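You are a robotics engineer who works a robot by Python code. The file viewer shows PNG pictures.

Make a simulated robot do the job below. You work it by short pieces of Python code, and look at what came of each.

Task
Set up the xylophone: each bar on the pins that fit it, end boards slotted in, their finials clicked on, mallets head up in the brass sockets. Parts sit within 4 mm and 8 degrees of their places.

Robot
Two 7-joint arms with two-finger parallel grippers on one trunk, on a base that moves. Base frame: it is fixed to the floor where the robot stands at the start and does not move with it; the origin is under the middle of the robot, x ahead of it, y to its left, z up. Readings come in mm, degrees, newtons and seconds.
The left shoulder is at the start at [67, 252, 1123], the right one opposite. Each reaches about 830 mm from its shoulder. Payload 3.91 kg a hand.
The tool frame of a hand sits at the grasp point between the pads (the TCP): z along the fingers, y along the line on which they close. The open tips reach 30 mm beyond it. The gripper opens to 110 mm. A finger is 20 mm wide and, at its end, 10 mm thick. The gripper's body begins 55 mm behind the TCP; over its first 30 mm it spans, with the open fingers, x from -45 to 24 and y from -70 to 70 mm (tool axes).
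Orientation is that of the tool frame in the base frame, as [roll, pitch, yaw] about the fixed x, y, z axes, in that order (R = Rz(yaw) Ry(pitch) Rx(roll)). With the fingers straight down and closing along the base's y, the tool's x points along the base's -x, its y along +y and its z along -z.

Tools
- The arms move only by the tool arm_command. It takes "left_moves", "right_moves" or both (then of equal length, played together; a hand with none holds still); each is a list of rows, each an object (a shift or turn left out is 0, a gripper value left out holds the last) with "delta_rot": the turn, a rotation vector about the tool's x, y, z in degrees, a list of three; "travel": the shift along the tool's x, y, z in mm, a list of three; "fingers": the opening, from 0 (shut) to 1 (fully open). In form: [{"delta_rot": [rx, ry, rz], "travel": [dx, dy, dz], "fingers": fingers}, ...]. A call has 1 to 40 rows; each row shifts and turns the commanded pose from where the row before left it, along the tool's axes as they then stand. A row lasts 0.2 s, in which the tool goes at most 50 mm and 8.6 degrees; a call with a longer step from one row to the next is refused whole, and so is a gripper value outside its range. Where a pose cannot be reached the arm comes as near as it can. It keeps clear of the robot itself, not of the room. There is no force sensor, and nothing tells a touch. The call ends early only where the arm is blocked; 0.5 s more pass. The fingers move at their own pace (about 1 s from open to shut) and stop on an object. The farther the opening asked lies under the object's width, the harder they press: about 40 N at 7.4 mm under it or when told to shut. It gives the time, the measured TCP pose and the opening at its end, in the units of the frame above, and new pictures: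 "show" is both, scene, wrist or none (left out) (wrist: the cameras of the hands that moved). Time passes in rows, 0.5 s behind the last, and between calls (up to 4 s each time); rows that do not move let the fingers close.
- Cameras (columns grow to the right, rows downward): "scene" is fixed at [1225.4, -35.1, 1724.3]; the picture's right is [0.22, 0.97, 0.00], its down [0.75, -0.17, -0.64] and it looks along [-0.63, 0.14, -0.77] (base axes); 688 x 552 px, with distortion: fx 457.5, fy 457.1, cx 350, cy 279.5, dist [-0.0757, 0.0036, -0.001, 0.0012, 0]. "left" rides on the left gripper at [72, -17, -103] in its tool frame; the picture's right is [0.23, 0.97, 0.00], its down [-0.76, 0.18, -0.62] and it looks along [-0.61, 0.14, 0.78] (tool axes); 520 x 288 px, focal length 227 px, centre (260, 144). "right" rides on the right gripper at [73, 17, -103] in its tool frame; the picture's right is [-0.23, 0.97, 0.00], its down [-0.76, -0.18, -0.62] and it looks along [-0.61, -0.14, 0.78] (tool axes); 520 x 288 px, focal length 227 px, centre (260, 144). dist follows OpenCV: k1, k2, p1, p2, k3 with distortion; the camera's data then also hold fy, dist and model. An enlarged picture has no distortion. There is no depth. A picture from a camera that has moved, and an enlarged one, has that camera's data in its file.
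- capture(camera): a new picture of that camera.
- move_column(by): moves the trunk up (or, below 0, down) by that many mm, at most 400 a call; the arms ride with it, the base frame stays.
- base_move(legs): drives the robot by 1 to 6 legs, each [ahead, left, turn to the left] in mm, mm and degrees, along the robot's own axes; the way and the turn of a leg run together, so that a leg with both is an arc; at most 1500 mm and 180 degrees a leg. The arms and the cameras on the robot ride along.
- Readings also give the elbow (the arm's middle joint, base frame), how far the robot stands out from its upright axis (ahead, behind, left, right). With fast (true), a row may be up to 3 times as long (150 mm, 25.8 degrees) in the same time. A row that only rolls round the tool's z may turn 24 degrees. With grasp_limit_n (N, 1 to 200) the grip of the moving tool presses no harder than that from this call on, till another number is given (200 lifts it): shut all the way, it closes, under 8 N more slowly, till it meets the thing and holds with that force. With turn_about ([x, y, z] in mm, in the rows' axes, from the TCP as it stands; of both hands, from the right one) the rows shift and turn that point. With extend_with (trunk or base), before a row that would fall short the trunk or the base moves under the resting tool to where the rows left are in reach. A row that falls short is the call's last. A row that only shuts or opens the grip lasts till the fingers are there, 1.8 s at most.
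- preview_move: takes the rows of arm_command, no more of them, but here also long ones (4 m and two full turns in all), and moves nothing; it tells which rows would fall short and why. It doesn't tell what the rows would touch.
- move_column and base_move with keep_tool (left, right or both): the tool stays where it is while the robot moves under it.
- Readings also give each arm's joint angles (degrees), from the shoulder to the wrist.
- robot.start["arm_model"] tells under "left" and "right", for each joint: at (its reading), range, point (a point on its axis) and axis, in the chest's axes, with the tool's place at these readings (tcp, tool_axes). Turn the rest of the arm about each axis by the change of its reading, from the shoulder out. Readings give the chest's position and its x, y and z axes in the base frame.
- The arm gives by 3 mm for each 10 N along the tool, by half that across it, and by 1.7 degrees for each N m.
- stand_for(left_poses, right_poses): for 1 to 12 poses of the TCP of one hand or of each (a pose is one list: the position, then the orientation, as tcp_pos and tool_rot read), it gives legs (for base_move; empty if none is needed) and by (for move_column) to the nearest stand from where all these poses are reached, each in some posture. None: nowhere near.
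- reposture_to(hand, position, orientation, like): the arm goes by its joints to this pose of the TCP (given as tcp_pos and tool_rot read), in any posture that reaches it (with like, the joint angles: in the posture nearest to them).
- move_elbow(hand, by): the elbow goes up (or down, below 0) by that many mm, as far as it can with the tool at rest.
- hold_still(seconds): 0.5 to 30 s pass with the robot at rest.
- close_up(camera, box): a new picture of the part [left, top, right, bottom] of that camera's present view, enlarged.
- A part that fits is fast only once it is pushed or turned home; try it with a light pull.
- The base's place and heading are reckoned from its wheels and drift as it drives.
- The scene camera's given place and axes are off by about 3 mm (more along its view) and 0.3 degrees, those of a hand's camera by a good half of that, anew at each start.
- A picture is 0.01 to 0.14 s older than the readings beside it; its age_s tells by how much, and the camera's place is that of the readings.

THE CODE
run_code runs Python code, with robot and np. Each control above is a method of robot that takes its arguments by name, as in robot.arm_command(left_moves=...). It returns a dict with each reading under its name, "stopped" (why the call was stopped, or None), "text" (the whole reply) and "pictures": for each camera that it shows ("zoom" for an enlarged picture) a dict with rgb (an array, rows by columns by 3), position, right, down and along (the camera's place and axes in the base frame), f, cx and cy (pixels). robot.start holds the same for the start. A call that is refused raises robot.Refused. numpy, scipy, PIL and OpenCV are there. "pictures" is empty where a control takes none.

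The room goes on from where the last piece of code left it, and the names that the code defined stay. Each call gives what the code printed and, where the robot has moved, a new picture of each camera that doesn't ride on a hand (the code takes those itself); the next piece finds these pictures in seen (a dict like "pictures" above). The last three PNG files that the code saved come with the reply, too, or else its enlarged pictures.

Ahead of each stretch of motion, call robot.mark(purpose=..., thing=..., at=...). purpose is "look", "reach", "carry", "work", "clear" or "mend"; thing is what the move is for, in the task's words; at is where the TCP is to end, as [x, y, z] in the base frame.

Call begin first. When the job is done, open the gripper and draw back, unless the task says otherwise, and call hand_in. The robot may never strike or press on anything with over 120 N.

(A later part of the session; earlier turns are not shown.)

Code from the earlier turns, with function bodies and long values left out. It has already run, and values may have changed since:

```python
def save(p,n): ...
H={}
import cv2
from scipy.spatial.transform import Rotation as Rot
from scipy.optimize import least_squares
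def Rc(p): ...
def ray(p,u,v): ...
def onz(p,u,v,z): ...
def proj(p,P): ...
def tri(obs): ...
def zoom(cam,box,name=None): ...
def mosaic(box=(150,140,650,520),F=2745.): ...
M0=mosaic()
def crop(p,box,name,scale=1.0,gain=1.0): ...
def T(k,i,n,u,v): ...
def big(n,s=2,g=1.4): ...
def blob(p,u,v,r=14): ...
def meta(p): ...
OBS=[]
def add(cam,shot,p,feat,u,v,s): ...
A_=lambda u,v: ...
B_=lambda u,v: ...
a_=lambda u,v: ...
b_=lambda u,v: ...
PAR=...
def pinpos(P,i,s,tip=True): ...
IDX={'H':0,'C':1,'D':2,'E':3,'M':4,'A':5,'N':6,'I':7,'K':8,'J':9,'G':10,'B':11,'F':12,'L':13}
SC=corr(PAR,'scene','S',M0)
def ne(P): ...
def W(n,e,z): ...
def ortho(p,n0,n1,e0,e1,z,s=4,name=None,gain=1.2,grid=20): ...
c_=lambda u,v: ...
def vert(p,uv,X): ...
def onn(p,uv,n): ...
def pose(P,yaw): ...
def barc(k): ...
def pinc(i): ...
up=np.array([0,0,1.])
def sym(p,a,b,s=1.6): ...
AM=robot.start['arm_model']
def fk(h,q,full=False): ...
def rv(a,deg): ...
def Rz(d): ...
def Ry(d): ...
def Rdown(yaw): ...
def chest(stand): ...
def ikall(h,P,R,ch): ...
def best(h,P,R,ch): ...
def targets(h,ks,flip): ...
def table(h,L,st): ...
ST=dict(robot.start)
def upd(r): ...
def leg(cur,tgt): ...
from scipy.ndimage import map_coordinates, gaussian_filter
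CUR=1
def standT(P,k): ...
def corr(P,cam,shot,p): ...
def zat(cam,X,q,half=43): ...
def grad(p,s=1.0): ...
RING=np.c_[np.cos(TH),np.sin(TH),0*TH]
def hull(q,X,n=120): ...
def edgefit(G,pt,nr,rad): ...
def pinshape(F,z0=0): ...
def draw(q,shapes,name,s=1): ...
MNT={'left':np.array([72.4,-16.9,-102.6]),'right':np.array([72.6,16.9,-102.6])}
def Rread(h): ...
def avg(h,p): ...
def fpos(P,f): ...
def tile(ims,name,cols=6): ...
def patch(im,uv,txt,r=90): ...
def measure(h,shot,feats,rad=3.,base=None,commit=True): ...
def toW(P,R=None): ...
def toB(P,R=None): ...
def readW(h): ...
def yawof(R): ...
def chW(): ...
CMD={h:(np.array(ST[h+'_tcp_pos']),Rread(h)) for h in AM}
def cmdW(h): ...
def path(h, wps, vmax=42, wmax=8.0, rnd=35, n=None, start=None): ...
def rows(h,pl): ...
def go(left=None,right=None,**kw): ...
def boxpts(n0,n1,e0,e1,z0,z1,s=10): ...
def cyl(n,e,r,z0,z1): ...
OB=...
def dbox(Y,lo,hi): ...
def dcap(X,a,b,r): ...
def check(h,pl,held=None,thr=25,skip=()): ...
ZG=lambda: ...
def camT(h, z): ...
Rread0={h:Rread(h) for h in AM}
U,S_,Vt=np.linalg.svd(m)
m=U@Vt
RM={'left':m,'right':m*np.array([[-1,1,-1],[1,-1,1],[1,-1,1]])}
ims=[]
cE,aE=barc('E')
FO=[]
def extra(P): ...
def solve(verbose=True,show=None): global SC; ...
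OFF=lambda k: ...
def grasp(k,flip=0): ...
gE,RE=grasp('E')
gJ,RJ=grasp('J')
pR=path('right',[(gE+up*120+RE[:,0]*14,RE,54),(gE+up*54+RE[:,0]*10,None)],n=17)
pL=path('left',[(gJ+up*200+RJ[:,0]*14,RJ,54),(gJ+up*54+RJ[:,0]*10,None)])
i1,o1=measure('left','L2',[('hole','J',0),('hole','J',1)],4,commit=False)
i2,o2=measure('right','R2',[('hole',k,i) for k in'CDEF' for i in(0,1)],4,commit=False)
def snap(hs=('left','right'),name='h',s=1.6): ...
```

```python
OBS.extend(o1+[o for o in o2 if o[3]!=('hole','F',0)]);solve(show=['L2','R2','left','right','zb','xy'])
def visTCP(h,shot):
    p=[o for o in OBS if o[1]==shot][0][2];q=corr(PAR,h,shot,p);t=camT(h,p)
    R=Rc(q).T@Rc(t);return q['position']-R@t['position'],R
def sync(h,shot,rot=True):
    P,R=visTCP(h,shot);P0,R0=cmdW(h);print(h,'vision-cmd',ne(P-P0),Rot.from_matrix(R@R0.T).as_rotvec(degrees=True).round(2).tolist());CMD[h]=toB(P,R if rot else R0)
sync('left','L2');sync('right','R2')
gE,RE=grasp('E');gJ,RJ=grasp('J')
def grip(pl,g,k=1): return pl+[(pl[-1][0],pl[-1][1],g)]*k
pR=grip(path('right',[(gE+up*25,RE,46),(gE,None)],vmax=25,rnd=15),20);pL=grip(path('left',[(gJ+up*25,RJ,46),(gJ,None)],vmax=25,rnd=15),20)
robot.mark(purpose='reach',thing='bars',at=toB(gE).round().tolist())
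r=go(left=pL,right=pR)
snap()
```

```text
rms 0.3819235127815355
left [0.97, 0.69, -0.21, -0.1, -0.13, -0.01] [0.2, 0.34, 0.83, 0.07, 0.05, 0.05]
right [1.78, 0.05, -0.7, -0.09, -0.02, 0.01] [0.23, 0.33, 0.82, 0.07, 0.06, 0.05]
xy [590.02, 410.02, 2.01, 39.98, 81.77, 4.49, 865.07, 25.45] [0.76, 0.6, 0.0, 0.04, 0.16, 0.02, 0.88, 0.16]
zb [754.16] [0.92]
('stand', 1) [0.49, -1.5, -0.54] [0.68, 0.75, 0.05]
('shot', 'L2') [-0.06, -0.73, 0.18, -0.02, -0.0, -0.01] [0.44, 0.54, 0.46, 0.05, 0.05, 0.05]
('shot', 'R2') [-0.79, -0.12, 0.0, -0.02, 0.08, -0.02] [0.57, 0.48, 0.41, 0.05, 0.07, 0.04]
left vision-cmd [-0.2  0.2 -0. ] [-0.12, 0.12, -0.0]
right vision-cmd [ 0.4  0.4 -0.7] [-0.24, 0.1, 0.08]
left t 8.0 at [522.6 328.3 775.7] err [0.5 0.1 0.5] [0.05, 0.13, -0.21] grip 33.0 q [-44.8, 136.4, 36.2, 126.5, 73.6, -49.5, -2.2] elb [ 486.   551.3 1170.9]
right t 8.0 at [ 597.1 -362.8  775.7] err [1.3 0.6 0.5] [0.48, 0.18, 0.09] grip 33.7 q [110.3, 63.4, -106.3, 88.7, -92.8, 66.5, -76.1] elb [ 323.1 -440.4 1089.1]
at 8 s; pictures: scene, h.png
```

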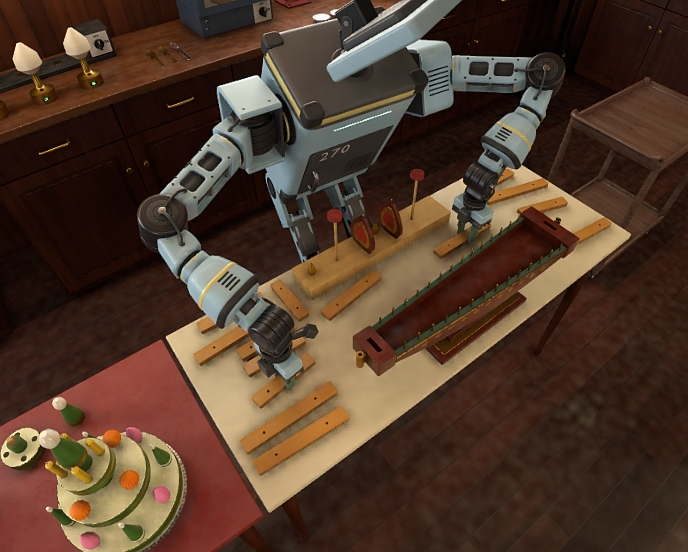

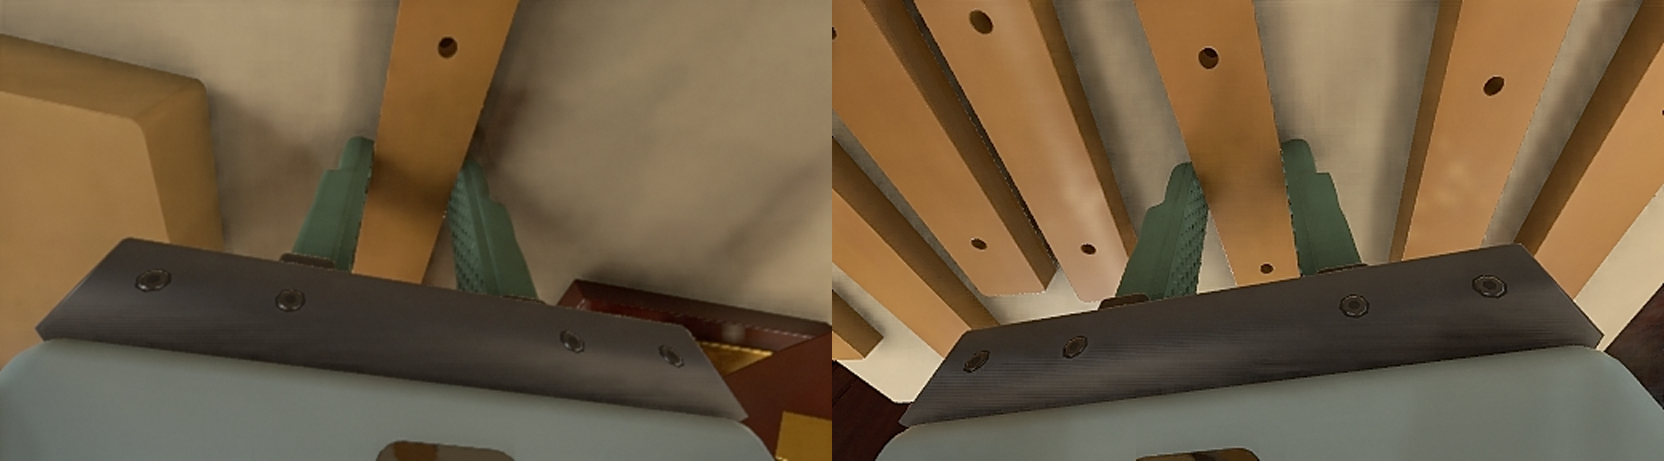

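```python
BW=34.
def inhand(h,k,prior=None,freew=False,name=None):
    s=81.77+4.49*IDX[k];x0=np.array([-OFF(k),0,21,0,0,0,BW]) if prior is None else prior.copy()
    def T(x,L): return np.asarray(L,float)@Rot.from_rotvec(x[3:6],degrees=True).as_matrix().T+x[:3]
    q0=camT(h,H[h]);zs=[]
    for X in([42,0,21],[-5,0,21],[-42,0,21]):
        z=zat(h,np.array(X,float),q0,65);zs.append((camT(h,z),grad(z,1.3)))
    def inside(q,uv,m=12): return m<uv[0]<520-m and m<uv[1]<288-m
    x=x0.copy()
    for it,rad in enumerate((3.,1.)):
        hs=[];es=[];sh=[[],[],[]]
        for sg in(1,-1):
            X=T(x,[sg*s/2,0,0])
            if X[0]<-53: continue
            for j in((0,) if sg>0 else (2,)):
                q,G=zs[j];kk=q['f']/((X-q['position'])@q['along']);pt,nr=hull(q,T(x,np.array([sg*s/2,0,0])+RING*3.1));d,sc=edgefit(G,pt,nr,int(rad*kk)+1)
                if sc>1.6: hs.append((q,sg,proj(q,X)+d));sh[j].append((pt[::2]+d,(0,255,255)))
        for xx in np.r_[np.arange(-48,-14,3.),np.arange(16,58,3.)]:
            for sg in(1,-1):
                L=np.array([xx-x[0],sg*x[6]/2,0]);X=T(x,L);j=0 if xx>25 else (1 if xx>-25 else 2);q,G=zs[j];uv=proj(q,X)
                if not inside(q,uv): continue
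                d=proj(q,T(x,L+[1,0,0]))-uv;d/=np.linalg.norm(d);nr=np.array([d[1],-d[0]]);kk=q['f']/((X-q['position'])@q['along'])
                t=np.arange(-rad*kk*.6,rad*kk*.6,.1);sc=0
                for o in np.arange(-4,5,2):
                    U=(uv+o*d)[None]+t[:,None]*nr-.5;U=U.astype(np.float32)[None]
                    g=cv2.remap(G[0],U[...,0],U[...,1],cv2.INTER_CUBIC)*nr[0]+cv2.remap(G[1],U[...,0],U[...,1],cv2.INTER_CUBIC)*nr[1];sc=sc+np.linalg.norm(g[0],axis=1)
                i=np.argmax(sc)
                if sc[i]>.04 and 0<i<len(t)-1: es.append((q,xx-x[0],sg,uv+t[i]*nr,nr));sh[j].append(((uv+t[i]*nr)[None]+np.array([[0,0],[1,0],[0,1],[1,1]]),(0,0,255)))
        def res(x):
            r=[(x-x0)/[3,2,1.,1.,.4,2,.5 if freew else .03]]
            for q,sg,uv in hs: r.append((proj(q,T(x,[sg*s/2,0,0]))-uv)/.4)
            r.append([(proj(q,T(x,[a,sg*x[6]/2,0]))-uv)@nr/1.2 for q,a,sg,uv,nr in es]);return np.concatenate(r)
        so=least_squares(res,x,loss='soft_l1');x=so.x
    print(h,k,'in hand',np.round(x,2).tolist(),'holes',len(hs),'edges',len(es),'rms',round(np.sqrt(np.mean(so.fun**2)),2))
    return x,[draw(zs[j][0],sh[j],None) for j in range(3)]
xl,a=inhand('left','J',freew=True);xr,b=inhand('right','E',freew=True);tile(a+b,'a',3)
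def carry(h,k,flip=0,hov=6,via=None,lift=60,**kw):
    P,R=cmdW(h);Rp=Rdown(205);x=INH[h];tip=PAR['xy'][6]+26.6
    T=pinc(IDX[k]);T[2]=tip+hov+14;T=T-Rp@x[:3]
    return T,Rp
INH={'left':xl,'right':xr}
def heldbox(k):
    L=(81.77+4.49*IDX[k])/.56/2;return([-L-OFF(k),-17,21],[L-OFF(k),17,35])
TR,Rp=carry('right','E');TL,_=carry('left','J')
print(ne(TR),ne(TL))
gE,RE=cmdW('right');gJ,RJ=cmdW('left')
pR=path('right',[(gE+up*60,None),(W(625,-290,950),150),(TR+up*22,Rp),(TR,None)]);check('right',pR,heldbox('E'))
pL=path('left',[(gJ+up*110,None),(W(560,310,950),135),(TL+up*22,Rp),(TL,None)]);check('left',pL,heldbox('J'))
print(robot.preview_move(right_moves=rows('right',pR))['text'],robot.preview_move(left_moves=rows('left',pL))['text'])
```

```text
left J in hand [-11.56, -0.09, 21.2, 0.54, 0.08, -0.1, 33.79] holes 1 edges 46 rms 0.32
right E in hand [0.79, 0.41, 17.91, -1.7, 2.29, 0.57, 32.8] holes 2 edges 41 rms 1.23
[708.9 -18.1 929.6] [696.4 222.3 932.9]
right 14 rows; margin 27 q [ 126.6   16.6 -104.1   74.4  -78.9   81.1 -128.9] elbow [ 494.9 -236.2 1161.7] close: {('pins', 'held'): (3, 13)}
left 17 rows; margin -2 q [-56.7 148.8  82.8  89.8  94.5 -85.6  63. ] elbow [ 530.7  481.7 1144.3] close: {('pins', 'held'): (6, 16)}
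every row is in reach left hand would fall short: row 16 (row 16: joint 2 at its end (1 is at the shoulder); short by 13.0 mm and 3.0 degrees; another posture of the arm reaches the last pose; with extend_with the robot looks for a place from which the rows are in reach)
at 8 s; pictures: scene, a.png
```

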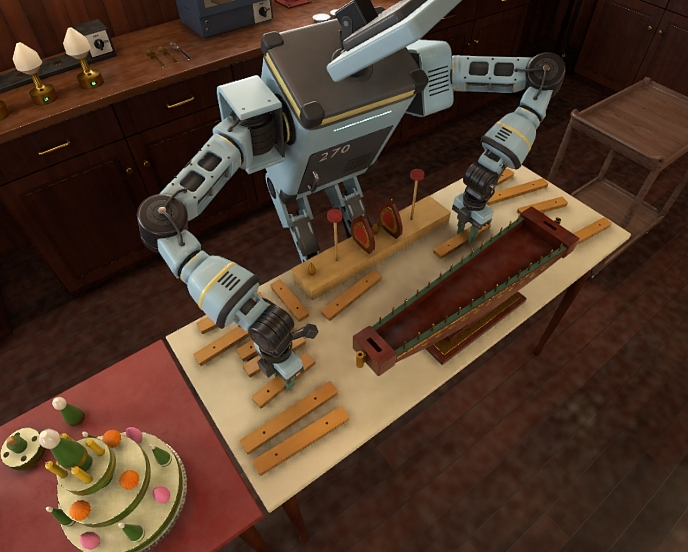

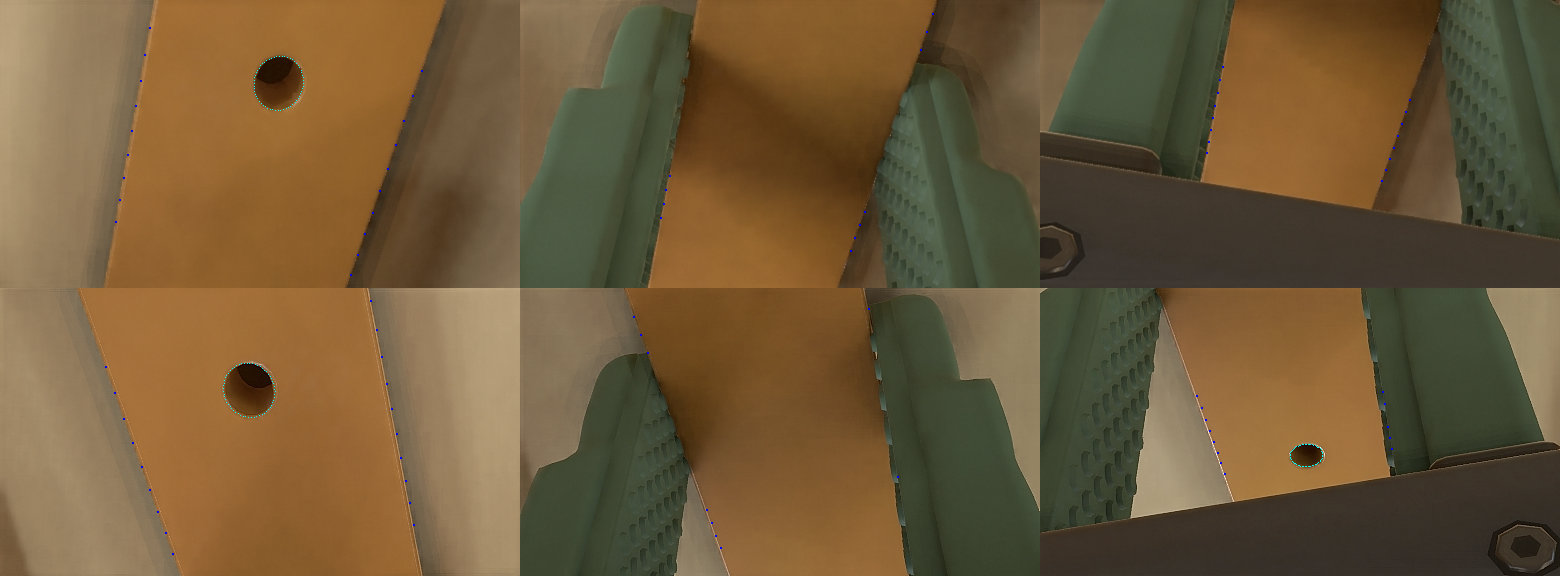

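```python
def gradc(p,s=1.3):
    im=p['rgb'].astype(np.float32)+6;im=im/im.sum(2,keepdims=True)*2
    return gaussian_filter(im,(s,s,0),order=(0,1,0)),gaussian_filter(im,(s,s,0),order=(1,0,0))
def inhand(h,k,prior=None,freew=False):
    s=81.77+4.49*IDX[k];x0=np.array([-OFF(k),0,21,0,0,0,BW]) if prior is None else prior.copy()
    def T(x,L): return np.asarray(L,float)@Rot.from_rotvec(x[3:6],degrees=True).as_matrix().T+x[:3]
    q0=camT(h,H[h]);zs=[]
    for X in([42,0,21],[-5,0,21],[-42,0,21]):
        z=zat(h,np.array(X,float),q0,65);zs.append((camT(h,z),grad(z,1.3),gradc(z)))
    def inside(q,uv,m=12): return m<uv[0]<520-m and m<uv[1]<288-m
    x=x0.copy()
    for it,rad in enumerate((3.,1.)):
        hs=[];es=[];sh=[[],[],[]]
        for sg in(1,-1):
            X=T(x,[sg*s/2,0,0])
            if X[0]<-51: continue
            j=0 if sg>0 else 2
            q,G,_=zs[j];kk=q['f']/((X-q['position'])@q['along']);pt,nr=hull(q,T(x,np.array([sg*s/2,0,0])+RING*3.1));d,sc=edgefit(G,pt,nr,int(rad*kk)+1)
            if sc>1.6: hs.append((q,sg,proj(q,X)+d));sh[j].append((pt[::2]+d,(0,255,255)))
        for xx in np.r_[np.arange(-50,-14,3.),np.arange(16,58,3.)]:
            for sg in(1,-1):
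                L=np.array([xx-x[0],sg*x[6]/2,0]);X=T(x,L);j=0 if xx>25 else (1 if xx>-25 else 2);q,_,G=zs[j];uv=proj(q,X)
                if not inside(q,uv): continue
                d=proj(q,T(x,L+[1,0,0]))-uv;d/=np.linalg.norm(d);nr=np.array([d[1],-d[0]]);kk=q['f']/((X-q['position'])@q['along'])
                t=np.arange(-rad*kk*.6,rad*kk*.6,.1);sc=0
                for o in np.arange(-4,5,2):
                    U=(uv+o*d)[None]+t[:,None]*nr-.5;U=U.astype(np.float32)[None]
                    g=cv2.remap(G[0],U[...,0],U[...,1],cv2.INTER_CUBIC)*nr[0]+cv2.remap(G[1],U[...,0],U[...,1],cv2.INTER_CUBIC)*nr[1];sc=sc+np.linalg.norm(g[0],axis=1)
                i=np.argmax(sc)
                if sc[i]>.08 and 0<i<len(t)-1: es.append((q,xx-x[0],sg,uv+t[i]*nr,nr));sh[j].append(((uv+t[i]*nr)[None]+np.array([[0,0],[1,0],[0,1],[1,1]]),(0,0,255)))
        def res(x):
            r=[(x-x0)/[3,2,1.,1.,.4,2,.5 if freew else .1]]
            for q,sg,uv in hs: r.append((proj(q,T(x,[sg*s/2,0,0]))-uv)/.4)
            r.append([(proj(q,T(x,[a,sg*x[6]/2,0]))-uv)@nr/2. for q,a,sg,uv,nr in es]);return np.concatenate(r)
        so=least_squares(res,x,loss='soft_l1');x=so.x
    print(h,k,'in hand',np.round(x,2).tolist(),'holes',len(hs),'edges',len(es),'rms',round(np.sqrt(np.mean(so.fun**2)),2))
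    return x,[draw(zs[j][0],sh[j],None) for j in range(3)]
xl,a=inhand('left','J',freew=True);xr,b=inhand('right','E',freew=True);tile(a+b,'a',3);INH={'left':xl,'right':xr}
ch=chW()
def iknear(h,P,R,q):
    Q,mg,el=ikall(h,P,R,ch);i=np.argmin(((Q-q)**2).sum(1)+200*np.maximum(0,5-mg.min(1)));return Q[i],el[i]
def simj(h,q0,q1,k=None):
    for t in np.linspace(0,1,9):
        P,R,pts=fk(h,q0+t*(q1-q0),True);P=ch[0]+ch[1]@P;R=ch[1]@R;print('  ',ne(P),'tilt',round(np.degrees(np.arccos(-R[2,2]))),'yaw',round(yawof(R)),'elb',ne(ch[0]+ch[1]@pts[3]))
q0,_=iknear('left',W(525,345,1010),Rdown(125),np.array(ST['left_joint angles']));print(q0)
for like in([100,30,-70,85,70,-90,60],[125,30,-100,85,85,-85,60],[80,30,-50,85,60,-95,60]):
    q1,_=iknear('left',W(696,240,1010),Rdown(205),np.array(like));print(q1);simj('left',q0,q1)
```

```text
left J in hand [-11.58, -0.06, 20.93, -0.03, -0.23, -0.1, 34.06] holes 1 edges 45 rms 0.32
right E in hand [0.12, 0.09, 19.93, -0.97, 0.73, 0.25, 33.35] holes 2 edges 38 rms 0.85
[-11.6 123.3  48.5 132.1 111.3 -76.1 -12. ]
[ 113.    31.1  -68.7   89.4   85.1 -108.6   61.6]
   [ 524.9  344.7 1009.9] tilt 0 yaw 125 elb [ 386.2  613.1 1263.2]
   [ 554.2  427.6 1029. ] tilt 5 yaw 150 elb [ 325.2  655.5 1237.6]
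   [ 564.   489.7 1023.4] tilt 9 yaw 172 elb [ 286.   681.9 1184.9]
   [573.7 515.5 996. ] tilt 15 yaw 190 elb [ 278.6  689.6 1119.6]
   [594.8 499.7 963.1] tilt 20 yaw 200 elb [ 304.9  677.9 1059.4]
   [625.8 448.6 943. ] tilt 23 yaw 204 elb [ 358.2  647.9 1020.9]
   [657.2 376.8 945.3] tilt 22 yaw 204 elb [ 424.7  602.6 1015.1]
   [680.9 302.3 969.3] tilt 14 yaw 203 elb [ 487.4  545.9 1044.9]
   [ 695.9  239.7 1010.2] tilt 0 yaw 205 elb [ 530.7  482.4 1104.9]
[128.7  33.4 -91.9  89.4  98.8 -94.   61.1]
   [ 524.9  344.7 1009.9] tilt 0 yaw 125 elb [ 386.2  613.1 1263.2]
   [ 551.5  425.8 1026.4] tilt 5 yaw 151 elb [ 322.   655.6 1240.2]
   [ 561.1  481.  1017.6] tilt 12 yaw 174 elb [ 282.4  682.  1187.7]
   [573.6 495.3 989.3] tilt 20 yaw 191 elb [ 278.5  689.6 1123.1]
   [597.6 466.2 959.9] tilt 27 yaw 200 elb [ 311.   677.7 1067.7]
   [627.7 405.4 946. ] tilt 30 yaw 201 elb [ 369.8  648.1 1039.8]
   [654.1 333.4 951.9] tilt 27 yaw 200 elb [ 437.3  604.3 1049.8]
   [674.4 272.8 973.2] tilt 17 yaw 201 elb [ 493.5  551.1 1097.8]
   [ 695.9  239.7 1010.1] tilt 0 yaw 205 elb [ 522.   493.3 1174. ]
[ 109.4   29.7  -63.2   89.4   81.6 -112.2   61.1]
   [ 524.9  344.7 1009.9] tilt 0 yaw 125 elb [ 386.2  613.1 1263.2]
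   [ 554.9  428.4 1029.6] tilt 5 yaw 150 elb [ 325.6  655.8 1236.4]
   [ 564.7  492.1 1024.5] tilt 9 yaw 172 elb [ 286.5  682.1 1183. ]
   [573.8 520.3 997. ] tilt 14 yaw 189 elb [ 278.6  689.6 1116.9]
   [594.2 507.  963.2] tilt 19 yaw 200 elb [ 304.   677.3 1055.4]
   [625.2 457.5 941.7] tilt 22 yaw 204 elb [ 356.4  646.5 1014.5]
   [657.5 385.6 943.1] tilt 21 yaw 205 elb [ 422.6  599.9 1005.5]
   [682.  308.2 967.6] tilt 14 yaw 204 elb [ 486.3  541.6 1031.8]
   [ 695.9  239.7 1010.2] tilt 0 yaw 205 elb [ 531.8  476.  1088.3]
at 8 s; pictures: a.png
```

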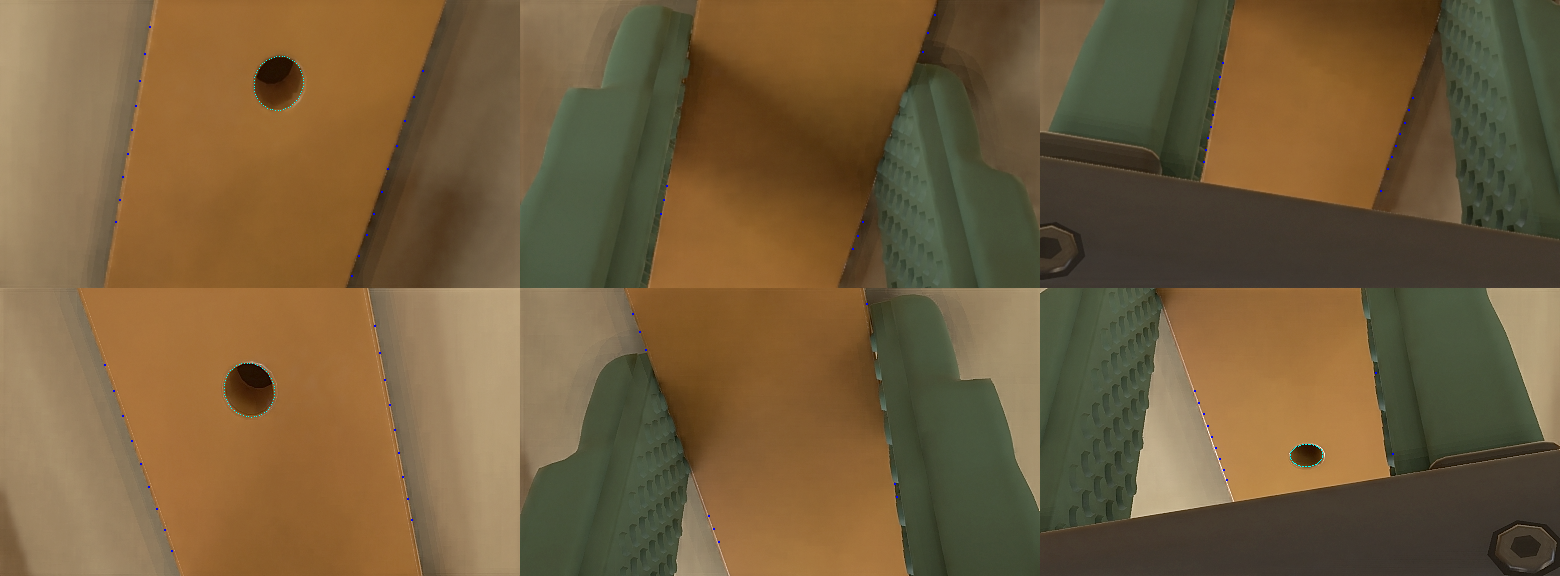

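```python
crop({'rgb':b[0]},[60,0,440,200],'a',3.5)
def simc(h,q0,q1,held):
    mn={};dev=0;Ps=[]
    for t in np.linspace(0,1,25):
        P,R,pts=fk(h,q0+t*(q1-q0),True);P=ch[0]+ch[1]@P;R=ch[1]@R;E=ch[0]+ch[1]@pts[3];w=P-190*R[:,2];Ps.append(P)
        for k,X in OB.items():
            Y=(X-P)@R;d=min(dbox(Y,*held),dbox(Y,[-45,-70,-125],[100,70,-55]),dcap(X,w,E,82));mn[k]=min(mn.get(k,999),d)
    Ps=np.array(Ps);return sorted([(round(v),k) for k,v in mn.items()])[:2],round(Ps[:,2].min()),round(max(dcap(p[None],Ps[0],Ps[-1],0) for p in Ps))
for za,zb_,ea,eb in[(1050,1050,345,240),(1080,1040,345,240),(1060,1040,400,260),(1040,1040,420,300),(1100,1020,345,230)]:
    q0,_=iknear('left',W(525,ea,za),Rdown(125),np.array(ST['left_joint angles']))
    for like in([100,30,-70,85,70,-90,60],[125,30,-100,85,85,-85,60]):
        q1,_=iknear('left',W(696,eb,zb_),Rdown(205),np.array(like));print(za,zb_,ea,eb,q0,q1,simc('left',q0,q1,heldbox('J')))
```

```text
1050 1050 345 240 [-12.4 121.7  57.2 129.5 115.6 -83.9 -12.6] [ 121.1   31.2  -73.7   87.1   91.7 -107.9   61.5] ([(44, 'pins'), (62, 'blkL')], 977, 181)
1050 1050 345 240 [-12.4 121.7  57.2 129.5 115.6 -83.9 -12.6] [132.7  32.5 -91.   87.1 101.9 -97.3  60.2] ([(48, 'pins'), (69, 'blkL')], 981, 164)
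1080 1040 345 240 [ -8.6 122.7  58.  127.  120.  -86.7 -14.2] [ 120.    31.4  -73.8   87.8   91.  -107.2   61.6] ([(48, 'pins'), (65, 'blkL')], 983, 188)
1080 1040 345 240 [ -8.6 122.7  58.  127.  120.  -86.7 -14.2] [131.7  32.8 -91.3  87.8 101.2 -96.5  60.5] ([(53, 'pins'), (77, 'blkL')], 988, 171)
1060 1040 400 260 [ -4.4 113.   50.5 128.4 114.7 -89.8 -21.2] [ 117.4   33.6  -70.    89.1   89.  -109.6   60.1] ([(45, 'pins'), (62, 'blkL')], 975, 133)
1060 1040 400 260 [ -4.4 113.   50.5 128.4 114.7 -89.8 -21.2] [133.6  35.5 -94.1  89.1 102.5 -95.2  58.6] ([(50, 'pins'), (67, 'blkL')], 979, 113)
1040 1040 420 300 [ -6.2 108.3  49.7 129.2 110.4 -91.  -23.3] [ 115.9   38.7  -67.8   90.9   88.5 -110.9   56.5] ([(46, 'pins'), (58, 'blkL')], 970, 114)
1040 1040 420 300 [ -6.2 108.3  49.7 129.2 110.4 -91.  -23.3] [133.5  40.9 -93.7  90.9 101.7 -96.2  55.1] ([(43, 'pins'), (59, 'blkL')], 972, 94)
1100 1020 345 230 [ -6.4 123.5  58.6 125.1 122.6 -88.7 -15.2] [ 113.6   29.2  -67.7   88.2   85.1 -109.9   62.3] ([(32, 'pins'), (52, 'blkL')], 972, 204)
1100 1020 345 230 [ -6.4 123.5  58.6 125.1 122.6 -88.7 -15.2] [128.8  31.8 -90.4  88.2  98.9 -95.5  61.7] ([(43, 'pins'), (71, 'blkL')], 981, 181)
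at 8 s; pictures: a.png
```

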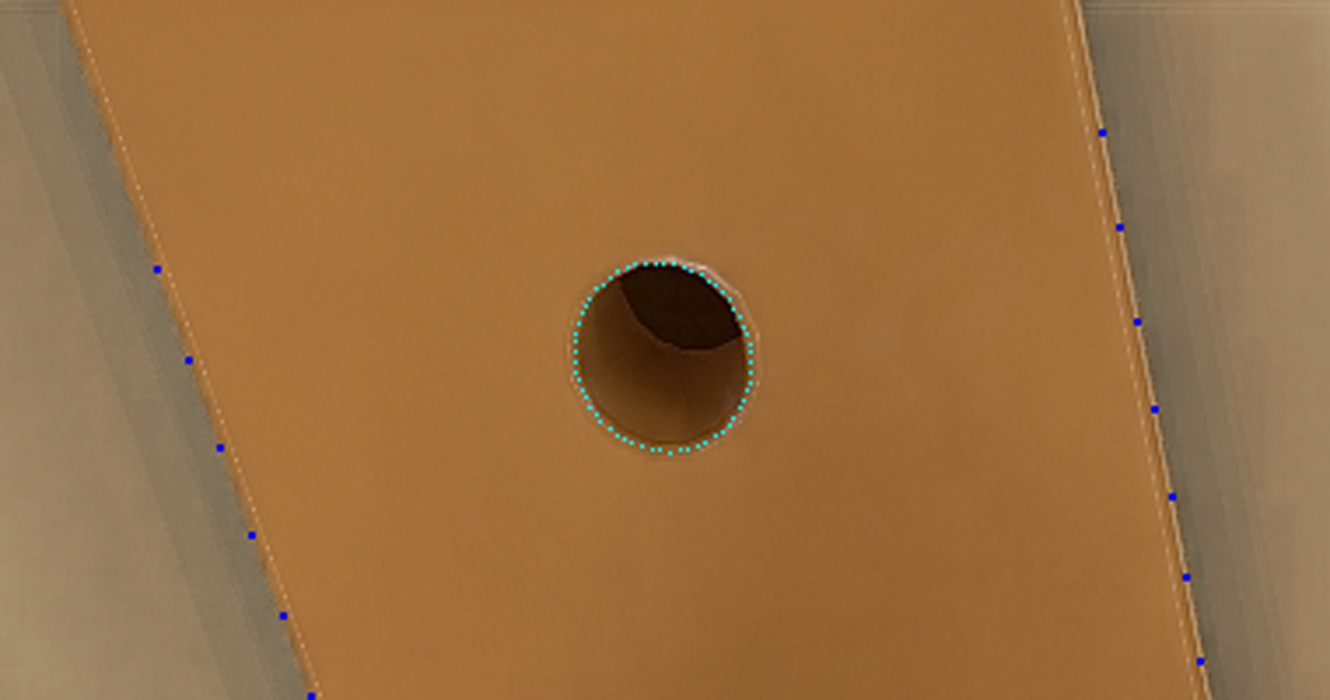

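```python
def inhand(h,k,prior=None,freew=False):
    s=81.77+4.49*IDX[k];x0=np.array([-OFF(k),0,21,0,0,0,BW]) if prior is None else prior.copy();side=-1 if h=='left' else 1
    def T(x,L): return np.asarray(L,float)@Rot.from_rotvec(x[3:6],degrees=True).as_matrix().T+x[:3]
    q0=camT(h,H[h]);zs=[]
    for X in([42,0,21],[-5,0,21],[-42,0,21]):
        z=zat(h,np.array(X,float),q0,65);zs.append((camT(h,z),grad(z,1.3),gradc(z)))
    def inside(q,uv,m=12): return m<uv[0]<520-m and m<uv[1]<288-m
    x=x0.copy()
    for it,rad in enumerate((3.,1.)):
        hs=[];es=[];sh=[[],[],[]]
        for sg in(1,-1):
            X=T(x,[sg*s/2,0,0])
            if X[0]<-51: continue
            j=0 if sg>0 else 2
            q,G,_=zs[j];kk=q['f']/((X-q['position'])@q['along']);pt,nr=hull(q,T(x,np.array([sg*s/2,0,0])+RING*3.1));d,sc=edgefit(G,pt,nr,int(rad*kk)+1)
            if sc>1.5: hs.append((q,sg,proj(q,X)+d));sh[j].append((pt[::2]+d,(0,255,255)))
        for xx in np.r_[np.arange(-50,-14,3.),np.arange(16,58,3.)]:
            for sg in(1,-1):
                if xx<0 and sg==side: continue
                L=np.array([xx-x[0],sg*x[6]/2,.5]);X=T(x,L);j=0 if xx>25 else (1 if xx>-25 else 2);q,_,G=zs[j];uv=proj(q,X)
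                if not inside(q,uv): continue
                d=proj(q,T(x,L+[1,0,0]))-uv;d/=np.linalg.norm(d);nr=np.array([d[1],-d[0]]);kk=q['f']/((X-q['position'])@q['along'])
                t=np.arange(-rad*kk*.6,rad*kk*.6,.1);sc=0
                for o in np.arange(-4,5,2):
                    U=(uv+o*d)[None]+t[:,None]*nr-.5;U=U.astype(np.float32)[None]
                    g=cv2.remap(G[0],U[...,0],U[...,1],cv2.INTER_CUBIC)*nr[0]+cv2.remap(G[1],U[...,0],U[...,1],cv2.INTER_CUBIC)*nr[1];sc=sc+np.linalg.norm(g[0],axis=1)
                i=np.argmax(sc)
                if sc[i]>.08 and 0<i<len(t)-1: es.append((q,xx-x[0],sg,uv+t[i]*nr,nr));sh[j].append(((uv+t[i]*nr)[None]+np.array([[0,0],[1,0],[0,1],[1,1]]),(0,0,255)))
        def res(x):
            r=[(x-x0)/[3,2,1.,1.,.4,2,.5 if freew else .1]]
            for q,sg,uv in hs: r.append((proj(q,T(x,[sg*s/2,0,0]))-uv)/.4)
            r.append([(proj(q,T(x,[a,sg*x[6]/2,.5]))-uv)@nr/2. for q,a,sg,uv,nr in es]);return np.concatenate(r)
        so=least_squares(res,x,loss='soft_l1');x=so.x
    print(h,k,'in hand',np.round(x,2).tolist(),'holes',len(hs),'edges',len(es),'rms',round(np.sqrt(np.mean(so.fun**2)),2))
    return x,[draw(zs[j][0],sh[j],None) for j in range(3)]
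INH['left'],a=inhand('left','J',freew=True);INH['right'],b=inhand('right','E',freew=True)
assert abs(INH['right'][2]-21)<1.5
TR,Rp=carry('right','E');TL,_=carry('left','J')
pR=path('right',[(gE+up*60,None),(W(625,-290,950),150),(TR+up*22,Rp),(TR,None)]);check('right',pR,heldbox('E'))
pL=path('left',[(gJ+up*130,None),(W(525,420,1050),125)],n=len(pR));check('left',pL,heldbox('J'))
t1=robot.preview_move(left_moves=rows('left',pL),right_moves=rows('right',pR))['text'];print(t1);assert t1=='every row is in reach'
robot.mark(purpose='carry',thing='bars',at=toB(TR).round().tolist())
r=go(left=pL,right=pR)
q0=np.array(ST['left_joint angles']);q1,_=iknear('left',W(696,300,1050),Rp,np.array([133,41,-94,91,102,-96,55]));print(q1,simc('left',q0,q1,heldbox('J')))
```

```text
left J in hand [-11.52, 0.06, 20.92, -0.26, 0.02, -0.24, 34.07] holes 1 edges 33 rms 0.19
right E in hand [-0.02, 0.04, 20.48, -0.52, 0.24, 0.11, 33.76] holes 2 edges 34 rms 0.41
right 14 rows; margin 27 q [ 126.8   16.6 -104.    74.7  -78.8   81.2 -128.8] elbow [ 494.6 -236.6 1163.2] close: {('pins', 'held'): (5, 13)}
left 14 rows; margin 9 q [  4.  111.9  39.2 128.5 113.7 -87.6 -25.4] elbow [ 324.7  654.6 1240.7] close: {}
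every row is in reach
left t 11.3 at [ 524.6  418.7 1049.2] err [-0.4 -1.3 -0.8] [0.31, -0.27, -0.04] grip 33.1 q [2.3, 111.2, 41.2, 128.7, 113.0, -88.3, -24.9] elb [ 325.3  656.3 1235.7]
right t 11.3 at [707.8 -17.4 933.1] err [-0.2  0.3  1. ] [0.36, 0.17, 0.06] grip 33.7 q [122.2, 17.6, -96.1, 74.7, -84.7, 86.0, -128.4] elb [ 493.3 -240.5 1144.9]
[134.6  40.6 -93.6  90.2 102.5 -97.   54.9] ([(54, 'pins'), (70, 'blkL')], 983, 95)
at 11 s; pictures: scene, 141_zoom.png, 142_zoom.png, 143_zoom.png
```

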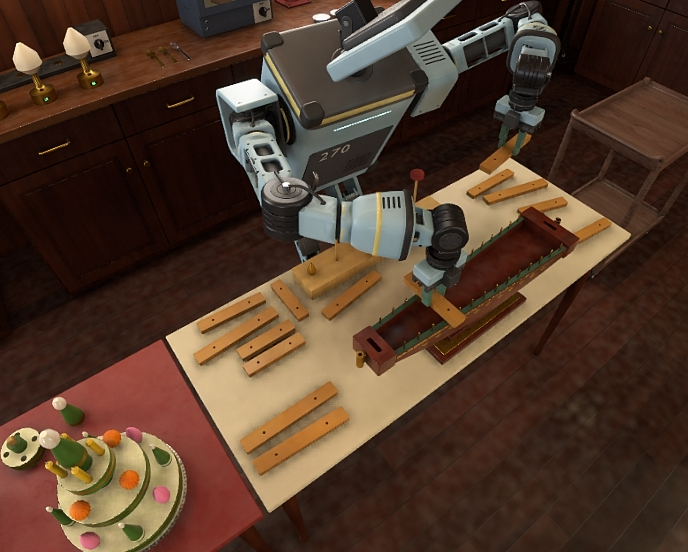

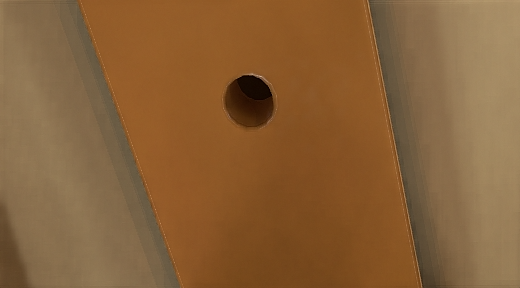

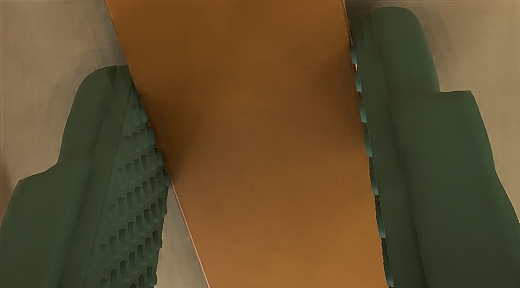

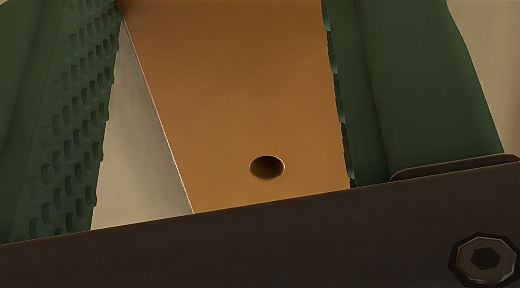

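```python
Pb,Rb=toB(W(696,300,1050),Rp)
robot.mark(purpose='carry',thing='bars',at=toB(TL).round().tolist())
r=upd(robot.reposture_to(hand='left',position=Pb.round(1).tolist(),orientation=Rot.from_matrix(Rb).as_euler('xyz',degrees=True).round(2).tolist(),like=q1.round(1).tolist()))
print(r['text']);CMD['left']=(Pb,Rb)
assert not r['stopped'] and abs(r['left_grip_width']-33)<1.5 and r['left_joint angles'][1]<90
pL=path('left',[(TL+up*30,Rp),(TL,None)]);check('left',pL,heldbox('J'))
r=go(left=pL)
snap()
def pinsfor(i): return [('pin',j,s) for j in range(max(0,i-3),min(14,i+4)) for s in(0,1) if j!=i]
i1,o1=measure('left','L3',pinsfor(9),3,commit=False);i2,o2=measure('right','R3',pinsfor(3),3,commit=False);tile(i1+i2,'a')
```

```text
Traceback (most recent call last):
  File "code30", line 3, in <module>
    r=upd(robot.reposture_to(hand='left',position=Pb.round(1).tolist(),orientation=Rot.from_matrix(Rb).as_euler('xyz',degrees=True).round(2).tolist(),like=q1.round(1).tolist()))
          ~~~~~~~~~~~~~~~~~~^^^^^^^^^^^^^^^^^^^^^^^^^^^^^^^^^^^^^^^^^^^^^^^^^^^^^^^^^^^^^^^^^^^^^^^^^^^^^^^^^^^^^^^^^^^^^^^^^^^^^^^^^^^^^^^^^^^^^^^^^^^^^^^^^^^^^^^^^^^^^^^^^^^^
Refused: it found no way there; nothing moved
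at 11 s; pictures: scene
```

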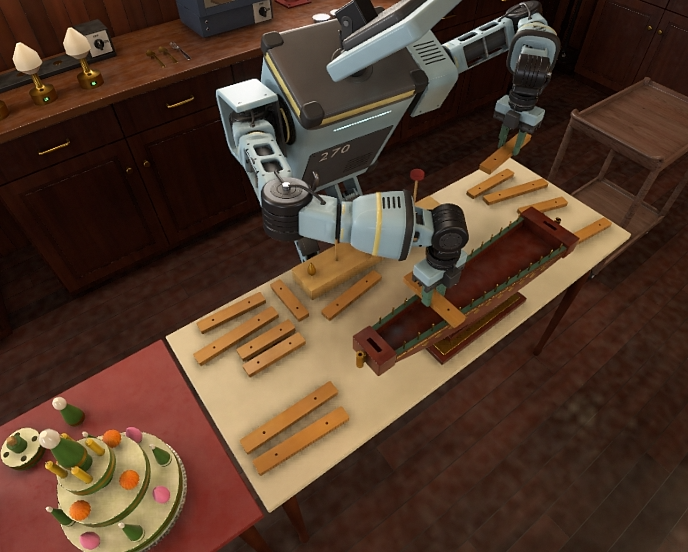

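```python
out=[]
for n_,e_ in[(600,400),(630,370),(660,330),(696,300),(696,360)]:
    for z_ in(1000,1020,1040):
        Q,mg,el=ikall('left',W(n_,e_,z_),Rp,ch)
        for q,m in zip(Q,mg):
            if q[1]<88 and m.min()>8:
                c,zm,dv=simc('left',q0,q,heldbox('J'));out.append((n_,e_,z_,z_-zm,dv,c[0][0],q))
for o in out:
    if o[3]<40 and o[5]>35: print(o)
```

```text
(600, 400, 1000, 14, 83, 65, array([ 115. ,   64.8,  -73.6,  116.5,   94.9, -102.7,   57. ]))
(600, 400, 1000, 15, 80, 63, array([124.6,  65.6, -85.2, 116.5,  97.2, -98.3,  56.5]))
(600, 400, 1000, 17, 77, 61, array([134.5,  65.5, -97.1, 116.5,  99.5, -94. ,  55.8]))
(600, 400, 1000, 19, 73, 56, array([ 144. ,   64.6, -108.5,  116.5,  101.9,  -89.7,   55. ]))
(600, 400, 1000, 21, 69, 51, array([ 152.4,   62.9, -119. ,  116.5,  104.3,  -85.4,   54. ]))
(600, 400, 1000, 23, 65, 52, array([ 159.7,   60.7, -128.2,  116.5,  106.8,  -81.1,   52.8]))
(600, 400, 1020, 21, 80, 80, array([ 119. ,   64.4,  -74.8,  115.6,   97.4, -104.2,   57.1]))
(600, 400, 1020, 22, 77, 78, array([128.4,  65.1, -86.2, 115.6,  99.6, -99.9,  56.4]))
(600, 400, 1020, 24, 74, 74, array([138. ,  64.9, -97.9, 115.6, 102. , -95.6,  55.6]))
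(600, 400, 1020, 27, 71, 69, array([ 147.2,   64. , -109.1,  115.6,  104.3,  -91.3,   54.6]))
(600, 400, 1020, 29, 67, 65, array([ 155.5,   62.3, -119.3,  115.6,  106.8,  -87.1,   53.4]))
(600, 400, 1040, 29, 78, 94, array([ 122.9,   63.9,  -76. ,  114.5,   99.7, -105.6,   57.1]))
(600, 400, 1040, 31, 75, 91, array([ 132.1,   64.5,  -87.2,  114.5,  102. , -101.4,   56.3]))
(600, 400, 1040, 33, 72, 87, array([141.4,  64.3, -98.6, 114.5, 104.3, -97.1,  55.3]))
(600, 400, 1040, 36, 68, 81, array([ 150.3,   63.3, -109.5,  114.5,  106.7,  -93. ,   54.1]))
(600, 400, 1040, 38, 64, 77, array([ 158.3,   61.6, -119.5,  114.5,  109.1,  -88.8,   52.8]))
(630, 370, 1000, 21, 90, 57, array([ 112.9,   57. ,  -71.1,  110.2,   92.3, -104.6,   58. ]))
(630, 370, 1000, 22, 87, 56, array([ 120. ,   57.9,  -80.2,  110.2,   94.9, -100.3,   57.7]))
(630, 370, 1000, 22, 83, 53, array([127.4,  58.3, -89.5, 110.2,  97.5, -96.1,  57.2]))
(630, 370, 1000, 24, 79, 49, array([134.9,  58. , -99. , 110.2, 100.1, -91.9,  56.6]))
(630, 370, 1000, 25, 75, 46, array([ 142. ,   57.1, -108.1,  110.2,  102.7,  -87.8,   55.7]))
(630, 370, 1000, 26, 71, 47, array([ 148.6,   55.6, -116.6,  110.2,  105.5,  -83.7,   54.7]))
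(630, 370, 1000, 28, 67, 43, array([ 154.5,   53.6, -124.5,  110.2,  108.3,  -79.6,   53.5]))
(630, 370, 1000, 30, 63, 44, array([ 159.6,   51.1, -131.6,  110.2,  111.3,  -75.6,   52. ]))
(630, 370, 1020, 29, 87, 71, array([ 116.1,   56.6,  -71.7,  109.3,   94.5, -106. ,   58.1]))
(630, 370, 1020, 29, 83, 69, array([ 123.1,   57.5,  -80.7,  109.3,   97.1, -101.8,   57.7]))
(630, 370, 1020, 31, 79, 66, array([130.5,  57.8, -90. , 109.3,  99.7, -97.7,  57. ]))
(630, 370, 1020, 32, 76, 62, array([137.8,  57.5, -99.3, 109.3, 102.3, -93.5,  56.2]))
(630, 370, 1020, 33, 72, 59, array([ 144.8,   56.6, -108.2,  109.3,  105. ,  -89.4,   55.2]))
(630, 370, 1020, 35, 68, 58, array([ 151.3,   55.1, -116.7,  109.3,  107.7,  -85.4,   54. ]))
(630, 370, 1020, 37, 64, 56, array([ 157. ,   53.1, -124.5,  109.3,  110.5,  -81.4,   52.6]))
(630, 370, 1040, 39, 80, 82, array([ 126.3,   57. ,  -81.2,  108.2,   99.3, -103.3,   57.5]))
(660, 330, 1000, 32, 102, 45, array([ 111.1,   47.7,  -68.5,  102.8,   88.9, -106.8,   59. ]))
(660, 330, 1000, 31, 97, 43, array([ 116.5,   48.9,  -75.9,  102.8,   91.8, -102.8,   58.9]))
(660, 330, 1000, 31, 93, 42, array([122.1,  49.5, -83.4, 102.8,  94.7, -98.8,  58.7]))
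(660, 330, 1000, 31, 89, 39, array([127.9,  49.7, -91.2, 102.8,  97.6, -94.7,  58.3]))
(660, 330, 1000, 31, 84, 39, array([133.7,  49.4, -98.8, 102.8, 100.5, -90.7,  57.6]))
(660, 330, 1000, 32, 80, 39, array([ 139.3,   48.6, -106.4,  102.8,  103.4,  -86.8,   56.8]))
(660, 330, 1000, 33, 76, 37, array([ 144.6,   47.3, -113.6,  102.8,  106.5,  -82.9,   55.7]))
(660, 330, 1000, 34, 72, 38, array([ 149.4,   45.6, -120.4,  102.8,  109.6,  -79. ,   54.5]))
(660, 330, 1000, 35, 68, 36, array([ 153.8,   43.5, -126.8,  102.8,  112.9,  -75.3,   53. ]))
(696, 360, 1000, 37, 114, 40, array([ 114.9,   48.4,  -73.6,   93.9,   88.8, -104.1,   50. ]))
(696, 360, 1000, 37, 109, 37, array([ 120.1,   49.2,  -81.1,   93.9,   92. , -100.3,   50. ]))
at 11 s; pictures: none, as the robot has not moved
```

```python
Pb,Rb=toB(W(645,350,1010),Rp);q1,_=iknear('left',W(645,350,1010),Rp,np.array([122,54,-82,106,95,-100,58]));print(q1,simc('left',q0,q1,heldbox('J')))
robot.mark(purpose='carry',thing='bars',at=toB(TL).round().tolist())
r=upd(robot.reposture_to(hand='left',position=Pb.round(1).tolist(),orientation=Rot.from_matrix(Rb).as_euler('xyz',degrees=True).round(2).tolist(),like=q1.round(1).tolist()))
print(r['text']);CMD['left']=(Pb,Rb)
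assert not r['stopped'] and abs(r['left_grip_width']-33)<1.5 and r['left_joint angles'][1]<90
pL=path('left',[(TL+up*25,Rp),(TL,None)]);check('left',pL,heldbox('J'))
r=go(left=pL)
snap()
def pinsfor(i): return [('pin',j,s) for j in range(max(0,i-3),min(14,i+4)) for s in(0,1) if j!=i]
i1,o1=measure('left','L3',pinsfor(9),3,commit=False);i2,o2=measure('right','R3',pinsfor(3),3,commit=False);tile(i1+i2,'a')
```

```text
[ 119.4   53.2  -77.9  106.3   94.5 -102.3   58.5] ([(57, 'pins'), (68, 'blkL')], 980, 90)
Traceback (most recent call last):
  File "code32", line 3, in <module>
    r=upd(robot.reposture_to(hand='left',position=Pb.round(1).tolist(),orientation=Rot.from_matrix(Rb).as_euler('xyz',degrees=True).round(2).tolist(),like=q1.round(1).tolist()))
          ~~~~~~~~~~~~~~~~~~^^^^^^^^^^^^^^^^^^^^^^^^^^^^^^^^^^^^^^^^^^^^^^^^^^^^^^^^^^^^^^^^^^^^^^^^^^^^^^^^^^^^^^^^^^^^^^^^^^^^^^^^^^^^^^^^^^^^^^^^^^^^^^^^^^^^^^^^^^^^^^^^^^^^
Refused: it found no way there; nothing moved
at 11 s; pictures: scene
```

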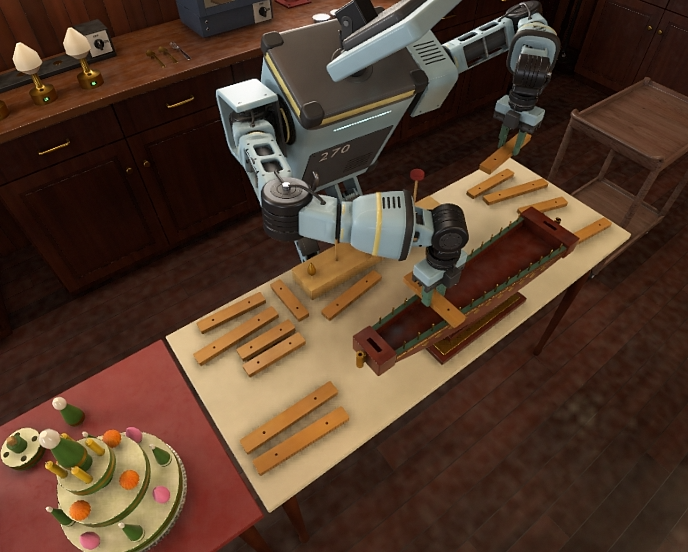

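```python
def tilt(h,q0,q1): return round(max(np.degrees(np.arccos(-(ch[1]@fk(h,q0+t*(q1-q0))[1])[2,2])) for t in np.linspace(0,1,15)))
done=False
for (n_,e_,z_,yw),like in[((600,400,1020,205),[115,64,-70,116,97,-104,57]),((600,400,1020,205),[138,65,-98,116,102,-96,56]),((600,420,1030,160),[115,64,-70,116,97,-104,10]),((570,430,1040,150),[110,70,-60,120,100,-104,0]),((540,430,1049,130),[100,72,-55,125,105,-104,-20])]:
    Pw=W(n_,e_,z_);Pb,Rb=toB(Pw,Rdown(yw));q1,_=iknear('left',Pw,Rdown(yw),np.array(like));c=simc('left',q0,q1,heldbox('J'));print(q1,c,tilt('left',q0,q1))
    if c[0][0][0]<55 or q1[1]>88: continue
    try:
        r=upd(robot.reposture_to(hand='left',position=Pb.round(1).tolist(),orientation=Rot.from_matrix(Rb).as_euler('xyz',degrees=True).round(2).tolist(),like=q1.round(1).tolist()));done=True;CMD['left']=(Pb,Rb);print(r['text']);break
    except robot.Refused as e: print(e)
```

```text
[ 119.    64.4  -74.8  115.6   97.4 -104.2   57.1] ([(80, 'pins'), (89, 'blkL')], 999, 80) 13
it found no way there; nothing moved
[138.   64.9 -97.9 115.6 102.  -95.6  55.6] ([(74, 'pins'), (86, 'blkL')], 996, 74) 16
it found no way there; nothing moved
[ 114.8   66.   -68.   114.5   96.8 -107.8    9.2] ([(92, 'pins'), (104, 'blkL')], 1008, 84) 11
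it found no way there; nothing moved
[ 117.3   70.7  -68.5  119.9  100.4 -108.     0.6] ([(105, 'pins'), (121, 'blkL')], 1020, 77) 10
it found no way there; nothing moved
[ 118.6   73.8  -67.1  125.3  104.1 -108.7  -16.3] ([(131, 'pins'), (144, 'blkL')], 1030, 68) 9
it found no way there; nothing moved
at 11 s; pictures: scene
```

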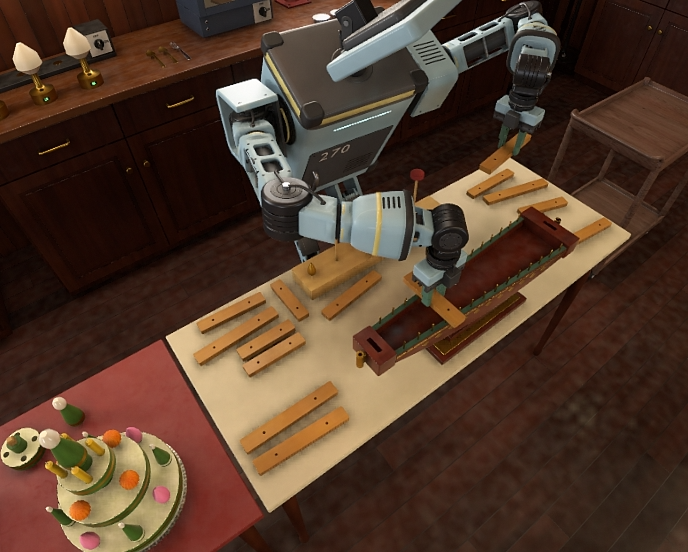

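```python
def pv(h,pl): 
    t=robot.preview_move(**{h+'_moves':rows(h,pl)})['text'];return t[:150]
print('direct',pv('left',path('left',[(TL+up*25,Rp),(TL,None)])))
T6=pinc(6)+up*45
for v in[(500,500,1000),(460,520,1000),(440,540,960),(480,480,930),(440,500,930),(420,560,1000),(400,560,930),(500,560,950),(450,620,950)]:
    pl=path('left',[(W(*v),150),(TL+up*25,Rp),(T6,None)]);print(v,len(pl),pv('left',pl))
```

```text
direct left hand would fall short: row 12 (row 12: joint 2 at its end (1 is at the shoulder); short by 18.0 mm and 3.0 degrees; another posture of the arm re
(500, 500, 1000) 16 left hand would fall short: row 13, 14, 15, 16 (row 13: joint 2 at its end (1 is at the shoulder); short by 43.0 mm and 2.0 degrees; another posture o
(460, 520, 1000) 17 left hand would fall short: row 14, 15, 16, 17 (row 14: joint 2 at its end (1 is at the shoulder); short by 43.0 mm and 2.0 degrees; another posture o
(440, 540, 960) 19 left hand would fall short: row 15, 16, 17, 18, 19 (row 15: joint 2 at its end (1 is at the shoulder); short by 6.0 mm and 0.0 degrees; another postur
(480, 480, 930) 16 left hand would fall short: row 13, 14, 15, 16 (row 13: joint 2 at its end (1 is at the shoulder); short by 40.0 mm and 2.0 degrees; another posture o
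(440, 500, 930) 18 left hand would fall short: row 14, 15, 16, 17, 18 (row 14: joint 2 at its end (1 is at the shoulder); short by 5.0 mm and 0.0 degrees; another postur
(420, 560, 1000) 20 left hand would fall short: row 16, 17, 18, 19, 20 (row 16: joint 2 at its end (1 is at the shoulder); short by 6.0 mm and 0.0 degrees; another postur
(400, 560, 930) 21 left hand would fall short: row 17, 18, 19, 20, 21 (row 17: joint 2 at its end (1 is at the shoulder); short by 3.0 mm and 0.0 degrees; another postur
(500, 560, 950) 19 left hand would fall short: row 15, 16, 17, 18, 19 (row 15: joint 2 at its end (1 is at the shoulder); short by 9.0 mm and 1.0 degrees; another postur
(450, 620, 950) 22 left hand would fall short: row 18, 19, 20, 21, 22 (row 18: joint 2 at its end (1 is at the shoulder); short by 5.0 mm and 0.0 degrees; another postur
at 11 s; pictures: scene
```

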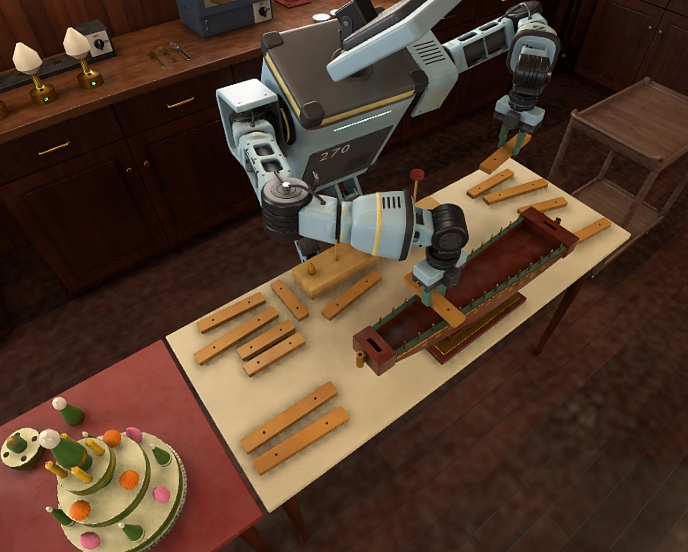

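```python
print(robot.preview_move(left_moves=rows('left',path('left',[(TL+up*25,Rp),(TL,None)])))['text'])
snap()
def pinsfor(i): return [('pin',j,s) for j in range(max(0,i-3),min(14,i+4)) for s in(0,1) if j!=i]
i2,o2=measure('right','R3',pinsfor(3),3,commit=False);tile(i2,'a')
INH['right'],b=inhand('right','E',INH['right'])
zoom('scene',[390,260,490,340],'b')
```

```text
left hand would fall short: row 12 (row 12: joint 2 at its end (1 is at the shoulder); short by 18.0 mm and 3.0 degrees; another posture of the arm reaches the last pose; with extend_with the robot looks for a place from which the rows are in reach)
right E in hand [0.15, -0.02, 20.1, 0.45, 0.49, 0.27, 33.85] holes 2 edges 34 rms 0.52
at 11 s; pictures: scene, h.png, a.png, b.png
```

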